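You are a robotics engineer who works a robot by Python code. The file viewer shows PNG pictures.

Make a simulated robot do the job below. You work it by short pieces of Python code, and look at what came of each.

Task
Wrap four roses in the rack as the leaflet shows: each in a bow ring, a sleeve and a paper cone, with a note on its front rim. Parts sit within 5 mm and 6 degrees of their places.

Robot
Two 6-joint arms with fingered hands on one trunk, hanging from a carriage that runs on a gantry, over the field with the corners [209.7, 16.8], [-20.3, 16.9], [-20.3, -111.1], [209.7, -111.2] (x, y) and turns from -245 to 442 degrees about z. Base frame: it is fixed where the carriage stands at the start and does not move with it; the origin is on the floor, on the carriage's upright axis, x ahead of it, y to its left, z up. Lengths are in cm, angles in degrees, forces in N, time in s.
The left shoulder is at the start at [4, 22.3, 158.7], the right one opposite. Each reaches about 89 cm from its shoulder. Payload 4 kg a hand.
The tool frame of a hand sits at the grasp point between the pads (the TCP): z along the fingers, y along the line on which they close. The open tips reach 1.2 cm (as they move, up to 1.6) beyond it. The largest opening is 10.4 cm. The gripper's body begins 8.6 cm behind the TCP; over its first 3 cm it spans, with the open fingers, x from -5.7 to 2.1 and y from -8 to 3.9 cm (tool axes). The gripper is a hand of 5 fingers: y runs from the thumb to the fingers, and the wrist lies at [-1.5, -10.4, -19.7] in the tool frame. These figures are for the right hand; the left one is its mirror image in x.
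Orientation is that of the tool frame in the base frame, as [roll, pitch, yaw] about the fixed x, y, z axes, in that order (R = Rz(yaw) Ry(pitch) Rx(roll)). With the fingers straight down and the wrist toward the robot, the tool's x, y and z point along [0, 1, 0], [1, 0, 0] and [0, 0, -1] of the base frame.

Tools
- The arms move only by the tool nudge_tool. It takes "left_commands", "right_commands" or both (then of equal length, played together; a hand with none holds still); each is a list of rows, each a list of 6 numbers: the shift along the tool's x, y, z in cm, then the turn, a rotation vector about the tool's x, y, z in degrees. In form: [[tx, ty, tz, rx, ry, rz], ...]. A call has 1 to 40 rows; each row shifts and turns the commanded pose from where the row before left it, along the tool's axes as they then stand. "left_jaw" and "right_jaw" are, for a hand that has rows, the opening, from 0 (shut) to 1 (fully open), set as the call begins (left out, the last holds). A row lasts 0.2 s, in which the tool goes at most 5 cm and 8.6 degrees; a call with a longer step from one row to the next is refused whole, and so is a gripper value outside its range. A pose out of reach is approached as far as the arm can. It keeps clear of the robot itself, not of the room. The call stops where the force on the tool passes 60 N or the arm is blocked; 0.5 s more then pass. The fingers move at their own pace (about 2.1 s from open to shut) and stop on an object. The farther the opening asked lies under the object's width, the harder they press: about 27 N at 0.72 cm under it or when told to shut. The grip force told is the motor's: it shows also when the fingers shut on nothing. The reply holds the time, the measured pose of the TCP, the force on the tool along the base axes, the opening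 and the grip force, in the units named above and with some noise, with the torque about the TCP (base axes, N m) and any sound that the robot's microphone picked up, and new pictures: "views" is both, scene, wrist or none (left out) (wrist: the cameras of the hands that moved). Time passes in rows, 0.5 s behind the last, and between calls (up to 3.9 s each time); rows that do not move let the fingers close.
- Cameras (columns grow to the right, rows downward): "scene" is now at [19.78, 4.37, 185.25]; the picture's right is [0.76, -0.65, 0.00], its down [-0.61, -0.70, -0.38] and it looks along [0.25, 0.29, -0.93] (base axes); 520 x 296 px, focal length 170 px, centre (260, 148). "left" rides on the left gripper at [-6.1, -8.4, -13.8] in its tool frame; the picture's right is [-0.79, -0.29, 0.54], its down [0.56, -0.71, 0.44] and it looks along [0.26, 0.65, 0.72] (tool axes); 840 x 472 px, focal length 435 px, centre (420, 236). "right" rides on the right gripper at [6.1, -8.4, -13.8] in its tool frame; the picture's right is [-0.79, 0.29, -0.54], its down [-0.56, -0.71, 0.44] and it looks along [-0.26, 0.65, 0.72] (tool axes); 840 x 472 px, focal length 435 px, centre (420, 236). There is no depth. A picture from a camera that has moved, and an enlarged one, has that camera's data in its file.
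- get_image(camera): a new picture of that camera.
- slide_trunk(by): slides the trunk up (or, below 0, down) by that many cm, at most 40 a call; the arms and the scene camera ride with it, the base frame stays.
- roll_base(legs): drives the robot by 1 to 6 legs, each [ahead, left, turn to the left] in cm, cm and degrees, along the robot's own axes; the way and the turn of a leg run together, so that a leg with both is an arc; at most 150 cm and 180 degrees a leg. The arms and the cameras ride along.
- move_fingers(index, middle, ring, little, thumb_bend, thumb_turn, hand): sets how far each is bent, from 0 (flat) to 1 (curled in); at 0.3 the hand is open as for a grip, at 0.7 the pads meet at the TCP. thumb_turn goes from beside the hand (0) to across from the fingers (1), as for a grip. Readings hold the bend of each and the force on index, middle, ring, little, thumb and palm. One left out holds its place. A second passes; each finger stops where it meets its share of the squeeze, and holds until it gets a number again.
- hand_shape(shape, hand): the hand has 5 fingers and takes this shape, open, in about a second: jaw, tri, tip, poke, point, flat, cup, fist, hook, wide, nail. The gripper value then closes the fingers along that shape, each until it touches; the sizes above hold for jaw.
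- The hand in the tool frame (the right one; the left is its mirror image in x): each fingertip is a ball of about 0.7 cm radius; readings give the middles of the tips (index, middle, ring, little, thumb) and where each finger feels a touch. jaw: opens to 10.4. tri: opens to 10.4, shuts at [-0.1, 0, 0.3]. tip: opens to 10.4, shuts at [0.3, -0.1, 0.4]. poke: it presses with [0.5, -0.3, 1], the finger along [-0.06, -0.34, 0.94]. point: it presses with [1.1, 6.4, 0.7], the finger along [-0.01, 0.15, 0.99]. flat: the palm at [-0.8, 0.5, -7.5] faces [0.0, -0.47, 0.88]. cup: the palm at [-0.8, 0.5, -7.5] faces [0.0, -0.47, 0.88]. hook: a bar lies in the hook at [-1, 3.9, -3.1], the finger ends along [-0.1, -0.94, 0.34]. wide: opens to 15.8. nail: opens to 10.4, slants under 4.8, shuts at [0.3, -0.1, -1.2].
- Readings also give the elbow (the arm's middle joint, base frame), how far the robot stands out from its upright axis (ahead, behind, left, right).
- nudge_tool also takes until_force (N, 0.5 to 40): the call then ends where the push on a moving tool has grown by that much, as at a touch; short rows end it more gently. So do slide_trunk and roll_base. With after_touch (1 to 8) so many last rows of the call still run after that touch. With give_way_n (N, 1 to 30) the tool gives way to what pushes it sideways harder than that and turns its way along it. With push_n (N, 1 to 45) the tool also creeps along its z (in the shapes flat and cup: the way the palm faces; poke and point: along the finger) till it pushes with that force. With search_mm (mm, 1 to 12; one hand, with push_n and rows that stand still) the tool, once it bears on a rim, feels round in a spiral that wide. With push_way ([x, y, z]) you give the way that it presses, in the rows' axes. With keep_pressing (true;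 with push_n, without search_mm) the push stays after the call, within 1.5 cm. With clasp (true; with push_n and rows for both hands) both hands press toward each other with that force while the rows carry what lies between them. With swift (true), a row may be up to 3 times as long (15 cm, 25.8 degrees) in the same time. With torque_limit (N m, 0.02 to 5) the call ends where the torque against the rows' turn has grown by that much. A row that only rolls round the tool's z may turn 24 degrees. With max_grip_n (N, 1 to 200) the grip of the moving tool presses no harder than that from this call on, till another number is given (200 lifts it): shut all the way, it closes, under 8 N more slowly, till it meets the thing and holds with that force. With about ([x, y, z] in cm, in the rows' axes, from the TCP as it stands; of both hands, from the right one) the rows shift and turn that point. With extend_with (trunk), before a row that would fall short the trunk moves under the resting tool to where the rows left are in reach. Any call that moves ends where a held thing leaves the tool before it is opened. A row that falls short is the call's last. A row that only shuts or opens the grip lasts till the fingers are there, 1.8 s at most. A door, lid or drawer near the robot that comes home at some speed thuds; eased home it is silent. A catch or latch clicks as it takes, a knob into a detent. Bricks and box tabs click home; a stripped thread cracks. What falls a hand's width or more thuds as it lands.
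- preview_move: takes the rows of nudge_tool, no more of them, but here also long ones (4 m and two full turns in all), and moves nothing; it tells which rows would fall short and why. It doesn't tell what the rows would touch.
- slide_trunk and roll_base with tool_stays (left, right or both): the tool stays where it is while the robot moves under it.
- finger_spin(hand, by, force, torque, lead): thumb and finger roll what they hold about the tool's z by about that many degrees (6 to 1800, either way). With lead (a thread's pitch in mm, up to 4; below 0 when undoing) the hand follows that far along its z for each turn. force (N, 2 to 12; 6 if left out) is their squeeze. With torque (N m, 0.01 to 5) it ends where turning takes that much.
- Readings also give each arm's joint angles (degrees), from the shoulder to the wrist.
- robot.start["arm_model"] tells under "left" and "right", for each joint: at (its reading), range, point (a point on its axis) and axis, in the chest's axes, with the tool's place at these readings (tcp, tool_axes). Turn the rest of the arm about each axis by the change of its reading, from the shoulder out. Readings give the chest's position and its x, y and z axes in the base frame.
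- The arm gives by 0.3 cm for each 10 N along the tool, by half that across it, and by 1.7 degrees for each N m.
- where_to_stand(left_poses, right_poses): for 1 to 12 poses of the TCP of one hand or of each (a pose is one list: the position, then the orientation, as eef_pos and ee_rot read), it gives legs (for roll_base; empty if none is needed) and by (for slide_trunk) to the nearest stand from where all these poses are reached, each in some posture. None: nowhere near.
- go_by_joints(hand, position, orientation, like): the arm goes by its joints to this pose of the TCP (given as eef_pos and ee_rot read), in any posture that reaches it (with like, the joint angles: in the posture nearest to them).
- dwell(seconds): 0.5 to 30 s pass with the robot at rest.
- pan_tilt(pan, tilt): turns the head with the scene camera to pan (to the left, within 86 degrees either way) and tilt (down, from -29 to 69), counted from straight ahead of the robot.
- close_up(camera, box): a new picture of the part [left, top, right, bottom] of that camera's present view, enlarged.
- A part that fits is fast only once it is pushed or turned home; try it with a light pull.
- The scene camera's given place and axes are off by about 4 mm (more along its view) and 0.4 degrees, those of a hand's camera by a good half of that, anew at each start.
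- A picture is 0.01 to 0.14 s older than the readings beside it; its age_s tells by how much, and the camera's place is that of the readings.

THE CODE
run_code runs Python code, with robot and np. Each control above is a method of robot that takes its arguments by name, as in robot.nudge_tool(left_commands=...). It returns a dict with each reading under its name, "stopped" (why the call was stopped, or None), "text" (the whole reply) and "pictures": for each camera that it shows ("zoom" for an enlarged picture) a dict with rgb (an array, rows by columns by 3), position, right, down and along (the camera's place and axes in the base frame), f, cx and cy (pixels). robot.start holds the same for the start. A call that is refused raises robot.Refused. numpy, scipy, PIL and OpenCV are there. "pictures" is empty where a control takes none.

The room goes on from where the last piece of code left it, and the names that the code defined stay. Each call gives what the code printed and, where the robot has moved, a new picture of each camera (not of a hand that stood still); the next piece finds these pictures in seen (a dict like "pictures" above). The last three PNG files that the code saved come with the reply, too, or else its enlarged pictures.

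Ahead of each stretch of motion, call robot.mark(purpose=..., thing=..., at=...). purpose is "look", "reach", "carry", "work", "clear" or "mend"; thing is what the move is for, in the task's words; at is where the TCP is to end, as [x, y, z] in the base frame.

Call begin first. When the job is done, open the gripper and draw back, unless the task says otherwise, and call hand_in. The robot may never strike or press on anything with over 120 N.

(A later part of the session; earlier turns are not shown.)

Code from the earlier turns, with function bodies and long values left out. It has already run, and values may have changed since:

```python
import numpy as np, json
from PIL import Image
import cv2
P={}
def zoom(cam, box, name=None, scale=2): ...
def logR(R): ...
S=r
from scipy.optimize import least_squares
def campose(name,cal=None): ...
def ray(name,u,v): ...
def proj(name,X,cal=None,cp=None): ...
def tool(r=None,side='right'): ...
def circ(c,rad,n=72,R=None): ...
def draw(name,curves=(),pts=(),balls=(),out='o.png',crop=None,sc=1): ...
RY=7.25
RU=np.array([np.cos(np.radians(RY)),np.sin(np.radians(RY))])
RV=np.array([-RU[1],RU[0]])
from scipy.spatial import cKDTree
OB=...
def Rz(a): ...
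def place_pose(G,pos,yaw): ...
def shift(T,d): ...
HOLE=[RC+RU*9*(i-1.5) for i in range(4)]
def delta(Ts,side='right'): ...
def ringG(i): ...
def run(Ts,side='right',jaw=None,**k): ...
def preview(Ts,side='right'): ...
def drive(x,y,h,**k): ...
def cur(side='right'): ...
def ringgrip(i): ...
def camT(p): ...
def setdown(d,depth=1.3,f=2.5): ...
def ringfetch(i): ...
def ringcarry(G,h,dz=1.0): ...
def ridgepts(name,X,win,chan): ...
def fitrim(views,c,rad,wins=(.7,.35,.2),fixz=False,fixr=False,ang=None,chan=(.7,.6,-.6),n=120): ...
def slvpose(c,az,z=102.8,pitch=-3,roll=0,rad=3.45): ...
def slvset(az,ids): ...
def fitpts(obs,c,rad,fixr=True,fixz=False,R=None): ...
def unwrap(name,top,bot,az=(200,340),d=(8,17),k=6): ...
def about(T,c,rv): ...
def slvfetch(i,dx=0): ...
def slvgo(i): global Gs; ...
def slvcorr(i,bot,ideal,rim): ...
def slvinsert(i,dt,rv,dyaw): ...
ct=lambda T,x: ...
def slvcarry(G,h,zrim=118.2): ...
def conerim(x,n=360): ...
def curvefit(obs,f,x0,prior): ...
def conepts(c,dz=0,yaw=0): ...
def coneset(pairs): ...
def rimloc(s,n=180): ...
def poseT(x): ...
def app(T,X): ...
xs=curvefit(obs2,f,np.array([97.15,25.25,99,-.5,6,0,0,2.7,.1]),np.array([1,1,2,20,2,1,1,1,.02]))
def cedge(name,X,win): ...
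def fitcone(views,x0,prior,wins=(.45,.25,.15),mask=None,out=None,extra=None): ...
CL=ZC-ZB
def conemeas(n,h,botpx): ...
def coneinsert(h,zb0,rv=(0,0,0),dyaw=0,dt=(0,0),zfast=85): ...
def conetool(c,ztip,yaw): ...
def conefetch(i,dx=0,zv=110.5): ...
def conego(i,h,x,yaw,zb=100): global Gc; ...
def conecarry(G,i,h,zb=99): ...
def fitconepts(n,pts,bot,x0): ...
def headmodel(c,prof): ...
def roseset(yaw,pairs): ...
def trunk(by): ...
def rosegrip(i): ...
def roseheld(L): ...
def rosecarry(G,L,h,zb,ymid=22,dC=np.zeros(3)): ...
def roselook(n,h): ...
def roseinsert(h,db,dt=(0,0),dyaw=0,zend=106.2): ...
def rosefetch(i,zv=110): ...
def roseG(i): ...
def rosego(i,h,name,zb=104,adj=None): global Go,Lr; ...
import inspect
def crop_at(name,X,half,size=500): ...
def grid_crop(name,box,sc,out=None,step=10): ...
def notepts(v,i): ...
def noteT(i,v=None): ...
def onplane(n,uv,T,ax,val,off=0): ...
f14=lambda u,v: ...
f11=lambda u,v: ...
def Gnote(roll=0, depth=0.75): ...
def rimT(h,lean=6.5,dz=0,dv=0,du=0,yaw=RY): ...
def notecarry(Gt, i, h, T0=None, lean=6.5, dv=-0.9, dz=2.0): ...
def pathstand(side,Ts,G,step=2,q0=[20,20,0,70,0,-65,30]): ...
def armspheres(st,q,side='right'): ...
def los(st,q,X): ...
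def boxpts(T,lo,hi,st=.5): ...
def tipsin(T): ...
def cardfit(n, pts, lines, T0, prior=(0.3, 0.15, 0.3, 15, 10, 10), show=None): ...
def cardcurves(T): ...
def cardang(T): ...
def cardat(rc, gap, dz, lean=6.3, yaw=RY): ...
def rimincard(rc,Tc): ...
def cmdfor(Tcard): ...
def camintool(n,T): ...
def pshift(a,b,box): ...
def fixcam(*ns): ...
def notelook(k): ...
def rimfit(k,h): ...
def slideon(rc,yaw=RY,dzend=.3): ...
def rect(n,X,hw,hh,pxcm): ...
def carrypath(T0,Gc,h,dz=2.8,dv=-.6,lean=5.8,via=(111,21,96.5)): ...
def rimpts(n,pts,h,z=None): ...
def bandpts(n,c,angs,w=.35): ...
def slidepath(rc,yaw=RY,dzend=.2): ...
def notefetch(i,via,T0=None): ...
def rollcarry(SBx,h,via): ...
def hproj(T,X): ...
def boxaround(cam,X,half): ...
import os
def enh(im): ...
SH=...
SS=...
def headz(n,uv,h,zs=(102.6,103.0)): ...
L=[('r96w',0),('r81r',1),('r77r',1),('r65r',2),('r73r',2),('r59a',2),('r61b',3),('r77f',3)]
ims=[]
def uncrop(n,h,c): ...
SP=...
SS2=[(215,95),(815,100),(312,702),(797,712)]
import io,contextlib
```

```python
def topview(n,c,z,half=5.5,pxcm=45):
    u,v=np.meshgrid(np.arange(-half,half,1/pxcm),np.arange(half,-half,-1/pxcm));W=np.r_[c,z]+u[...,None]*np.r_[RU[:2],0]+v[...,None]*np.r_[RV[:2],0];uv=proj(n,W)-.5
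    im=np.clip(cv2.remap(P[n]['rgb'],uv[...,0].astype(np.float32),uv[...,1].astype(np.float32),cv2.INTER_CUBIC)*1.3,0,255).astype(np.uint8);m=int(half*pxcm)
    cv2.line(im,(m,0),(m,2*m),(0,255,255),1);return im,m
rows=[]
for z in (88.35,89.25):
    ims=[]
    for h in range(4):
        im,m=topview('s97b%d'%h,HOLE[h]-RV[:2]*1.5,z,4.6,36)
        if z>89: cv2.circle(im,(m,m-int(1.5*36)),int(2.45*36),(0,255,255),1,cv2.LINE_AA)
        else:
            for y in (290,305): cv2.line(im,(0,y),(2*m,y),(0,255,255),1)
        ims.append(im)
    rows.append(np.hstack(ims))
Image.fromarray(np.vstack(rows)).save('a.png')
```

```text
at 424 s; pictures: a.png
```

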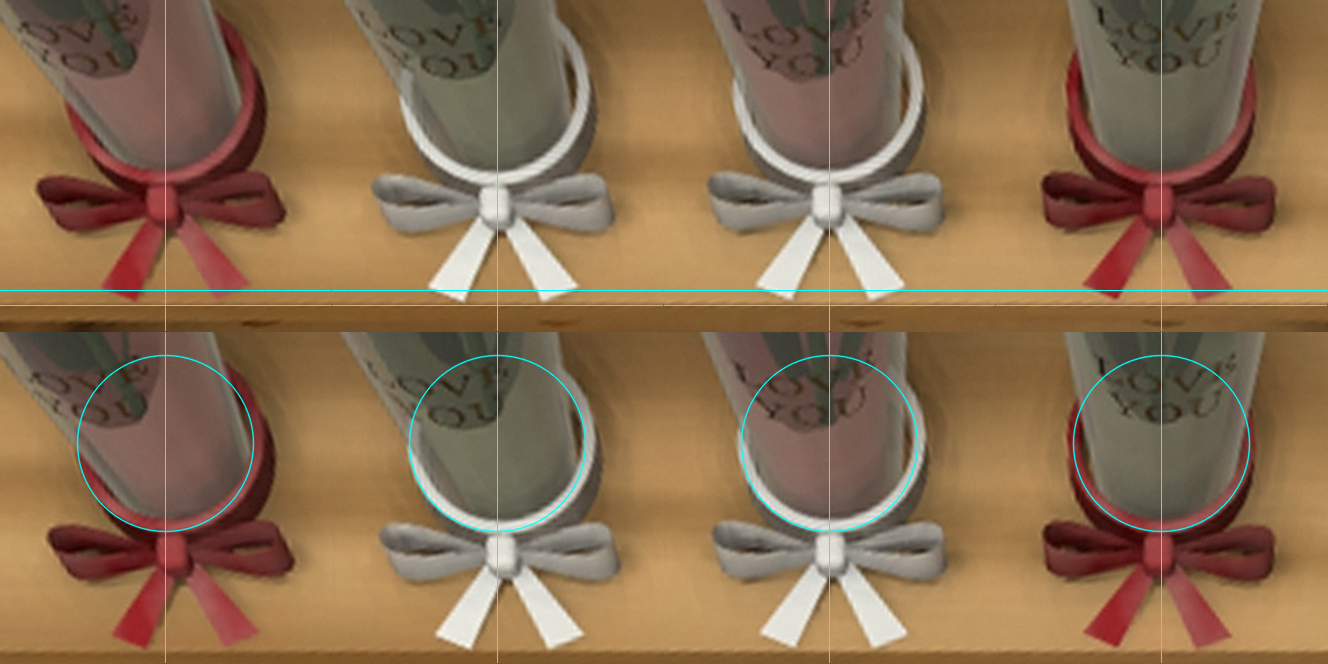

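```python
ims=[unwrap('s97m%d'%h,[*HOLE[h],105.2],[*HOLE[h],78],az=(220,340),d=(8,15),k=5) for h in range(4)]
for im in ims: cv2.line(im,(int((277.25-220)*5),28),(int((277.25-220)*5),im.shape[0]),(0,255,255),1)
top=np.vstack([np.hstack(ims[:2]),np.hstack(ims[2:])]);Image.fromarray(np.clip(top*1.4,0,255).astype(np.uint8)).save('a.png')
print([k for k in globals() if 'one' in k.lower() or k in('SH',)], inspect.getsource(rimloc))
ims=[]
for h in range(4):
    im,m=topview('s97t%d'%h,HOLE[h]+RV[:2]*2.6,106.3,3.2,48);ims.append(im)
Image.fromarray(np.hstack(ims)).save('b.png')
```

```text
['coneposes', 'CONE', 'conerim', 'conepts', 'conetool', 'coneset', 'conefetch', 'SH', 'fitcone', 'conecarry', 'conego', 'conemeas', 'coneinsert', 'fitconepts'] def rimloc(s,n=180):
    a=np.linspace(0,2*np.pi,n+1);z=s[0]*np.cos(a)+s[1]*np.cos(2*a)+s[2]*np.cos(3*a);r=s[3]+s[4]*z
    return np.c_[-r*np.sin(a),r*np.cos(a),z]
at 424 s; pictures: a.png, b.png
```

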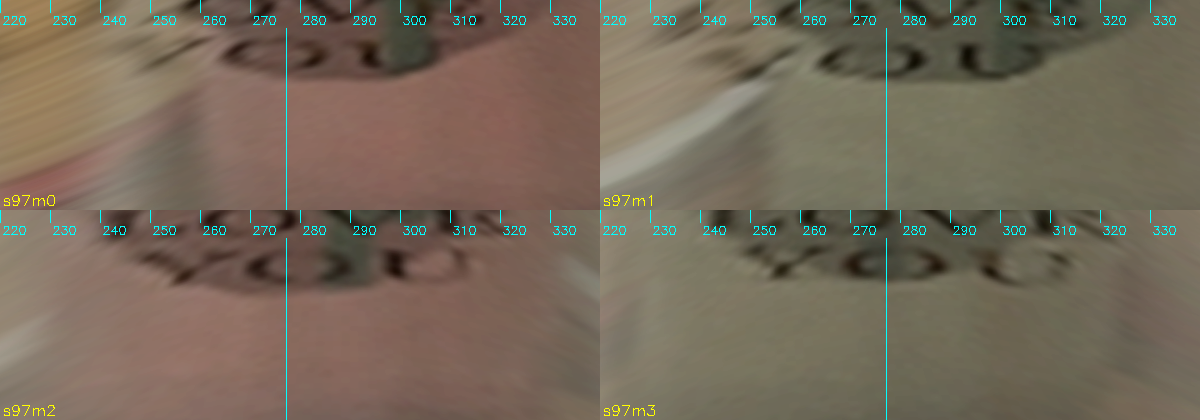

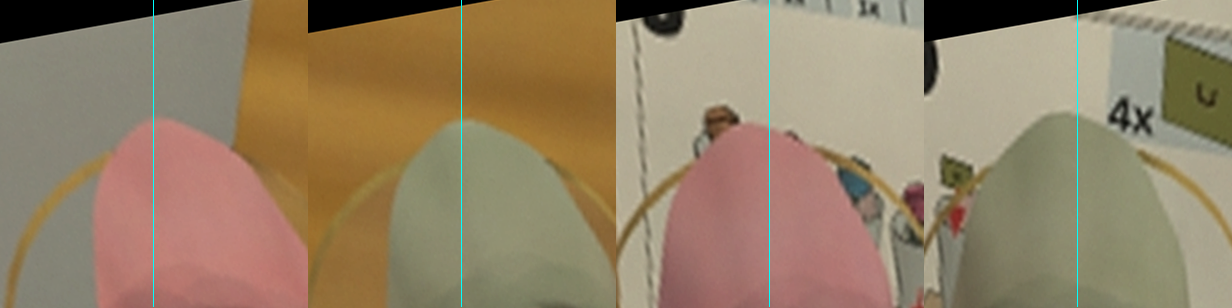

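```python
SH=xs[4:9].copy();ims=[]
for h in range(4):
    vs=['s97m%d'%h,'r97m%d'%h,'r97t%d'%h,'s97t%d'%h]
    mask={vs[0]:[(0,60),(150,215),(300,360)],vs[3]:[(0,60),(150,215),(300,360)],vs[1]:[(0,35),(105,290),(325,360)],vs[2]:[(0,35),(200,290),(325,360)]}
    x=fitcone(vs,[*HOLE[h],100.0,0,0,RY],np.array([.6,.6,.5,1.5,1.5,20]),mask=mask)
    print(h,np.round(Rz(-RY)@(x[:3]-[*HOLE[h],0]),2),'tilt',np.round(x[3:5],1),'yaw err',round(x[5]-RY,1))
    a=[]
    for n,cr in ((vs[1],(250,580)),(vs[0],(355,685))):
        draw(n,curves=[app(poseT(x),rimloc(SH))],out='t.png');a.append(np.array(Image.open('t.png'))[:420,cr[0]+(70 if n[0]=='r' else 0):cr[1]+(70 if n[0]=='r' else 0)])
    ims.append(np.vstack(a))
os.remove('t.png');Image.fromarray(np.clip(np.hstack(ims)*1.3,0,255).astype(np.uint8)).save('a.png')
```

```text
['s97m0', 'r97m0', 'r97t0', 's97t0'] [ 37.16  25.69 100.2    0.95   1.34   3.49] [88, 83, 51, 91] 0.51
0 [  0.12  -0.22 100.2 ] tilt [0.9 1.3] yaw err -3.8
['s97m1', 'r97m1', 'r97t1', 's97t1'] [ 46.1   26.81 100.16   0.81   0.81   5.07] [90, 89, 53, 93] 0.52
1 [  0.13  -0.23 100.16] tilt [0.8 0.8] yaw err -2.2
['s97m2', 'r97m2', 'r97t2', 's97t2'] [54.73 28.01 99.98  0.33  2.16 16.85] [87, 60, 48, 90] 0.54
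2 [-0.16 -0.13 99.98] tilt [0.3 2.2] yaw err 9.6
['s97m3', 'r97m3', 'r97t3', 's97t3'] [ 63.62  29.32 100.     0.98   0.22   8.53] [86, 88, 61, 89] 0.66
3 [ -0.17   0.05 100.  ] tilt [1.  0.2] yaw err 1.3
at 424 s; pictures: a.png
```

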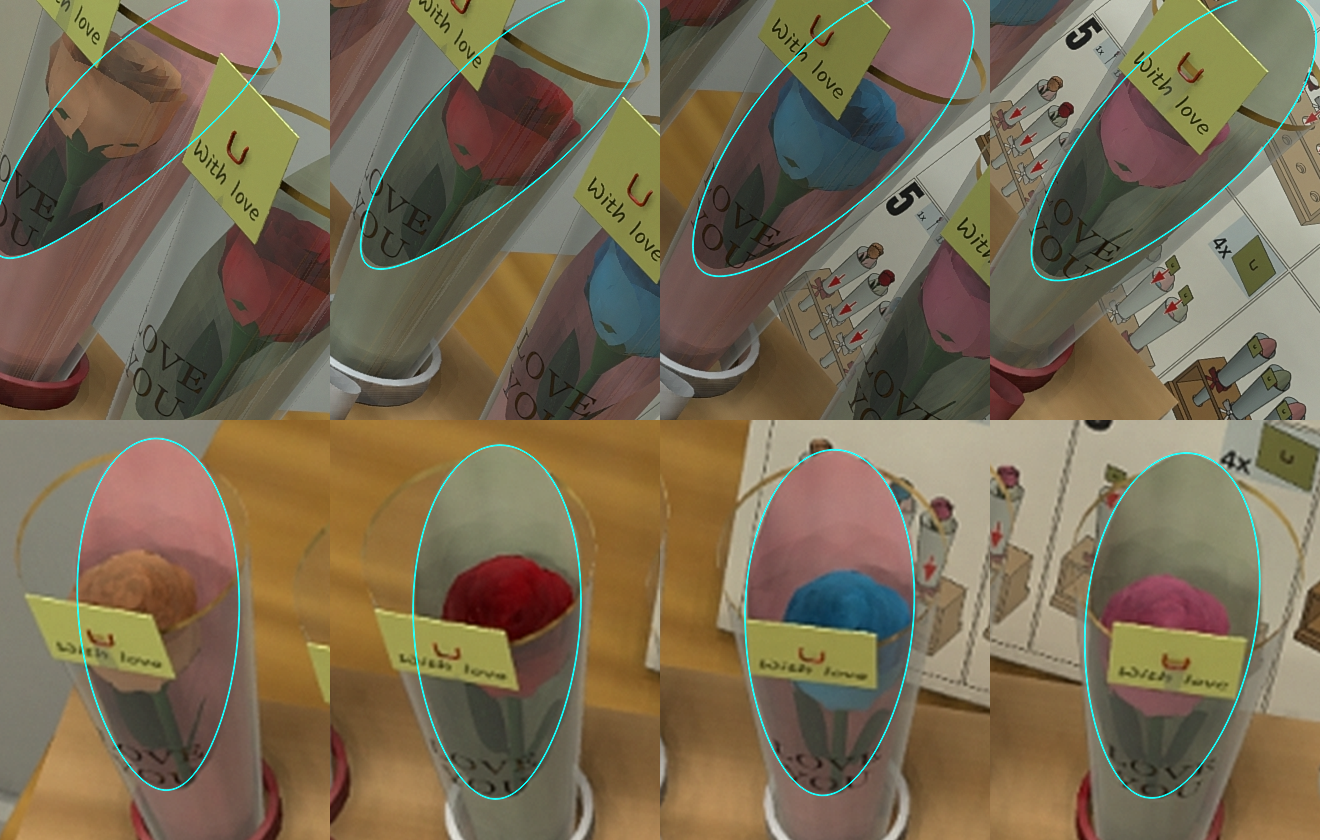

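```python
print(CL)
def conefinal(h,vs,mask):
    ex=lambda x:(app(poseT(x),[[0,0,-CL]])[0,:2]-HOLE[h])/.005
    with contextlib.redirect_stdout(io.StringIO()): x=fitcone(vs,[*HOLE[h],100.0,0,0,RY],np.array([.6,.6,.5,3,3,20]),mask=mask,extra=ex)
    print(h,vs,np.round(Rz(-RY)@(x[:3]-[*HOLE[h],0]),2),'tilt',np.round(x[3:5],1),'yaw err',round(x[5]-RY,1));return x
ms=[(0,60),(150,215),(300,360)]
for h in range(4):
    vs=['s97m%d'%h,'r97m%d'%h,'r97t%d'%h,'s97t%d'%h]
    mask={vs[0]:ms,vs[3]:ms,vs[1]:[(0,35),(105,290),(325,360)],vs[2]:[(0,35),(200,290),(325,360)]}
    conefinal(h,vs,mask);conefinal(h,[vs[0],vs[3]],mask);conefinal(h,vs[1:3],mask)
    for n in ('s62b','s62a','s53a','s55a','s57a','s61a','s88a'):
        if h==2: conefinal(h,[n],{n:[(0,70),(140,215),(300,360)]})
```

```text
21.64999999999999
0 ['s97m0', 'r97m0', 'r97t0', 's97t0'] [  0.19  -0.27 100.26] tilt [0.6 0.6] yaw err -3.8
0 ['s97m0', 's97t0'] [  0.38  -0.57 100.72] tilt [1.4 1.2] yaw err -2.1
0 ['r97m0', 'r97t0'] [-0.38  0.26 99.97] tilt [-0.5 -1.1] yaw err -2.7
1 ['s97m1', 'r97m1', 'r97t1', 's97t1'] [  0.15  -0.25 100.18] tilt [0.6 0.5] yaw err -2.2
1 ['s97m1', 's97t1'] [  0.3   -0.52 100.6 ] tilt [1.3 1. ] yaw err -0.1
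1 ['r97m1', 'r97t1'] [-0.22  0.2  99.94] tilt [-0.4 -0.6] yaw err -1.1
2 ['s97m2', 'r97m2', 'r97t2', 's97t2'] [ -0.2   -0.19 100.06] tilt [ 0.6 -0.5] yaw err 1.5
2 ['s97m2', 's97t2'] [ -0.11  -0.55 100.64] tilt [ 1.5 -0.1] yaw err 1.4
2 ['r97m2', 'r97t2'] [-0.56  0.38 99.83] tilt [-0.8 -1.6] yaw err 1.8
2 ['s62b'] [  0.1   -0.63 100.75] tilt [1.6 0.5] yaw err 1.8
2 ['s62a'] [ -0.2   -0.79 101.06] tilt [ 2.1 -0.3] yaw err 2.7
2 ['s53a'] [ -0.11  -0.64 100.78] tilt [ 1.7 -0.1] yaw err 1.6
2 ['s55a'] [ -0.1   -0.64 100.78] tilt [ 1.7 -0. ] yaw err 4.0
2 ['s57a'] [ -0.17  -0.62 100.77] tilt [ 1.7 -0.3] yaw err 3.4
2 ['s61a'] [ -0.18  -0.69 100.89] tilt [ 1.9 -0.2] yaw err 3.1
2 ['s88a'] [ -0.07  -0.5  100.54] tilt [ 1.3 -0. ] yaw err 1.0
3 ['s97m3', 'r97m3', 'r97t3', 's97t3'] [ -0.17  -0.01 100.05] tilt [ 0.1 -0.4] yaw err -0.5
3 ['s97m3', 's97t3'] [ -0.1   -0.8  101.32] tilt [2.1 0. ] yaw err 1.2
3 ['r97m3', 'r97t3'] [-0.32  0.44 99.85] tilt [-1. -1.] yaw err 1.0
at 424 s; pictures: none, as the robot has not moved
```

```python
zoom('scene',[212,140,292,192],'s98a',2)
for k,b in dict(n0=[135,180,245,245],n1=[325,215,425,275],n2=[525,248,622,305],n3=[728,272,830,335],rack=[110,330,880,520]).items(): print(k,pshift('s97a','s98a',b))
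tp=app(tool(),np.array(S['right_fingertips']));allp=np.vstack([OB[k] for k in ('hn3','rs3','rack','leaflet')]);print('nearest',np.round(cKDTree(allp).query(tp)[0].min(),1),S['right_width'],S['left_width'])
zoom('scene',[190,110,520,296],'s98b',2)
```

```text
n0 (array([ 0.02, -0.05], dtype=float32), 0.997)
n1 (array([ 0.02, -0.05], dtype=float32), 0.999)
n2 (array([ 0.07, -0.03], dtype=float32), 0.997)
n3 (array([ 0.05, -0.09], dtype=float32), 0.997)
rack (array([-0.02, -0.08], dtype=float32), 0.999)
nearest 11.5 9.75 10.37
at 428 s; pictures: s98a.png, s98b.png
```

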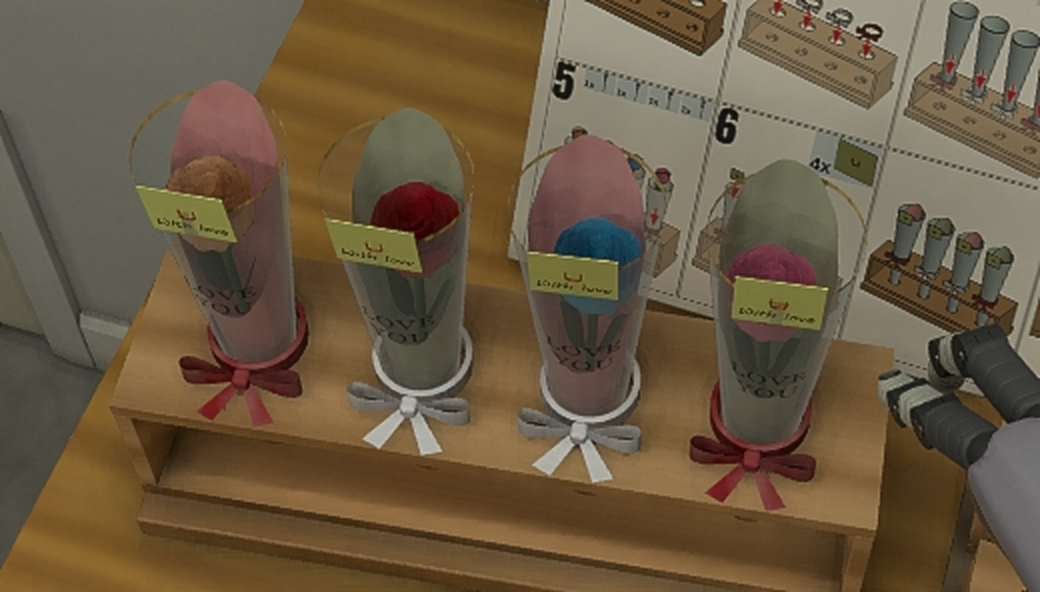

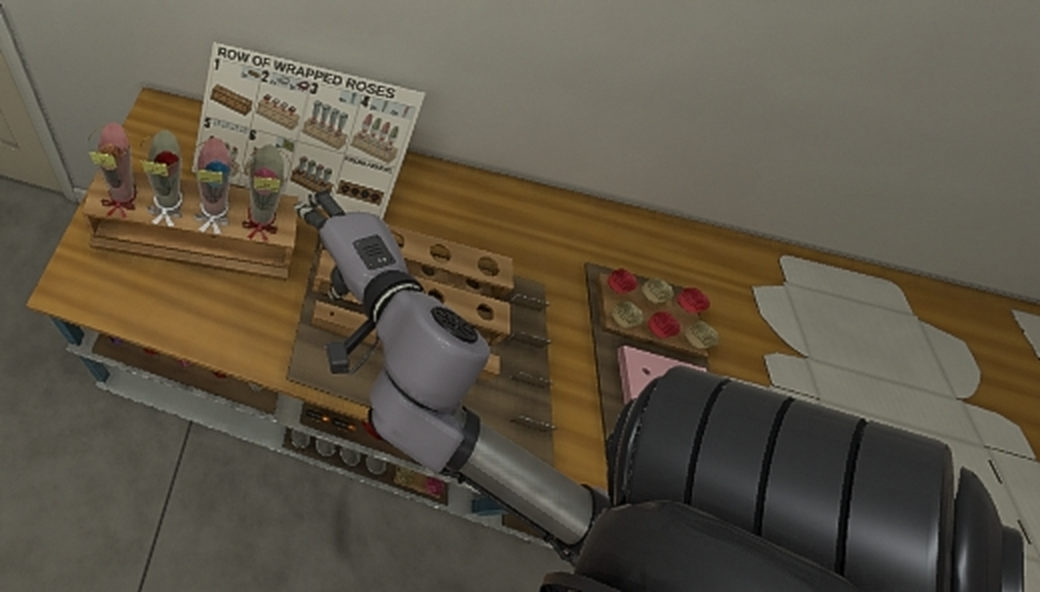

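Request:
hand_in()

```text
Handed in.
```

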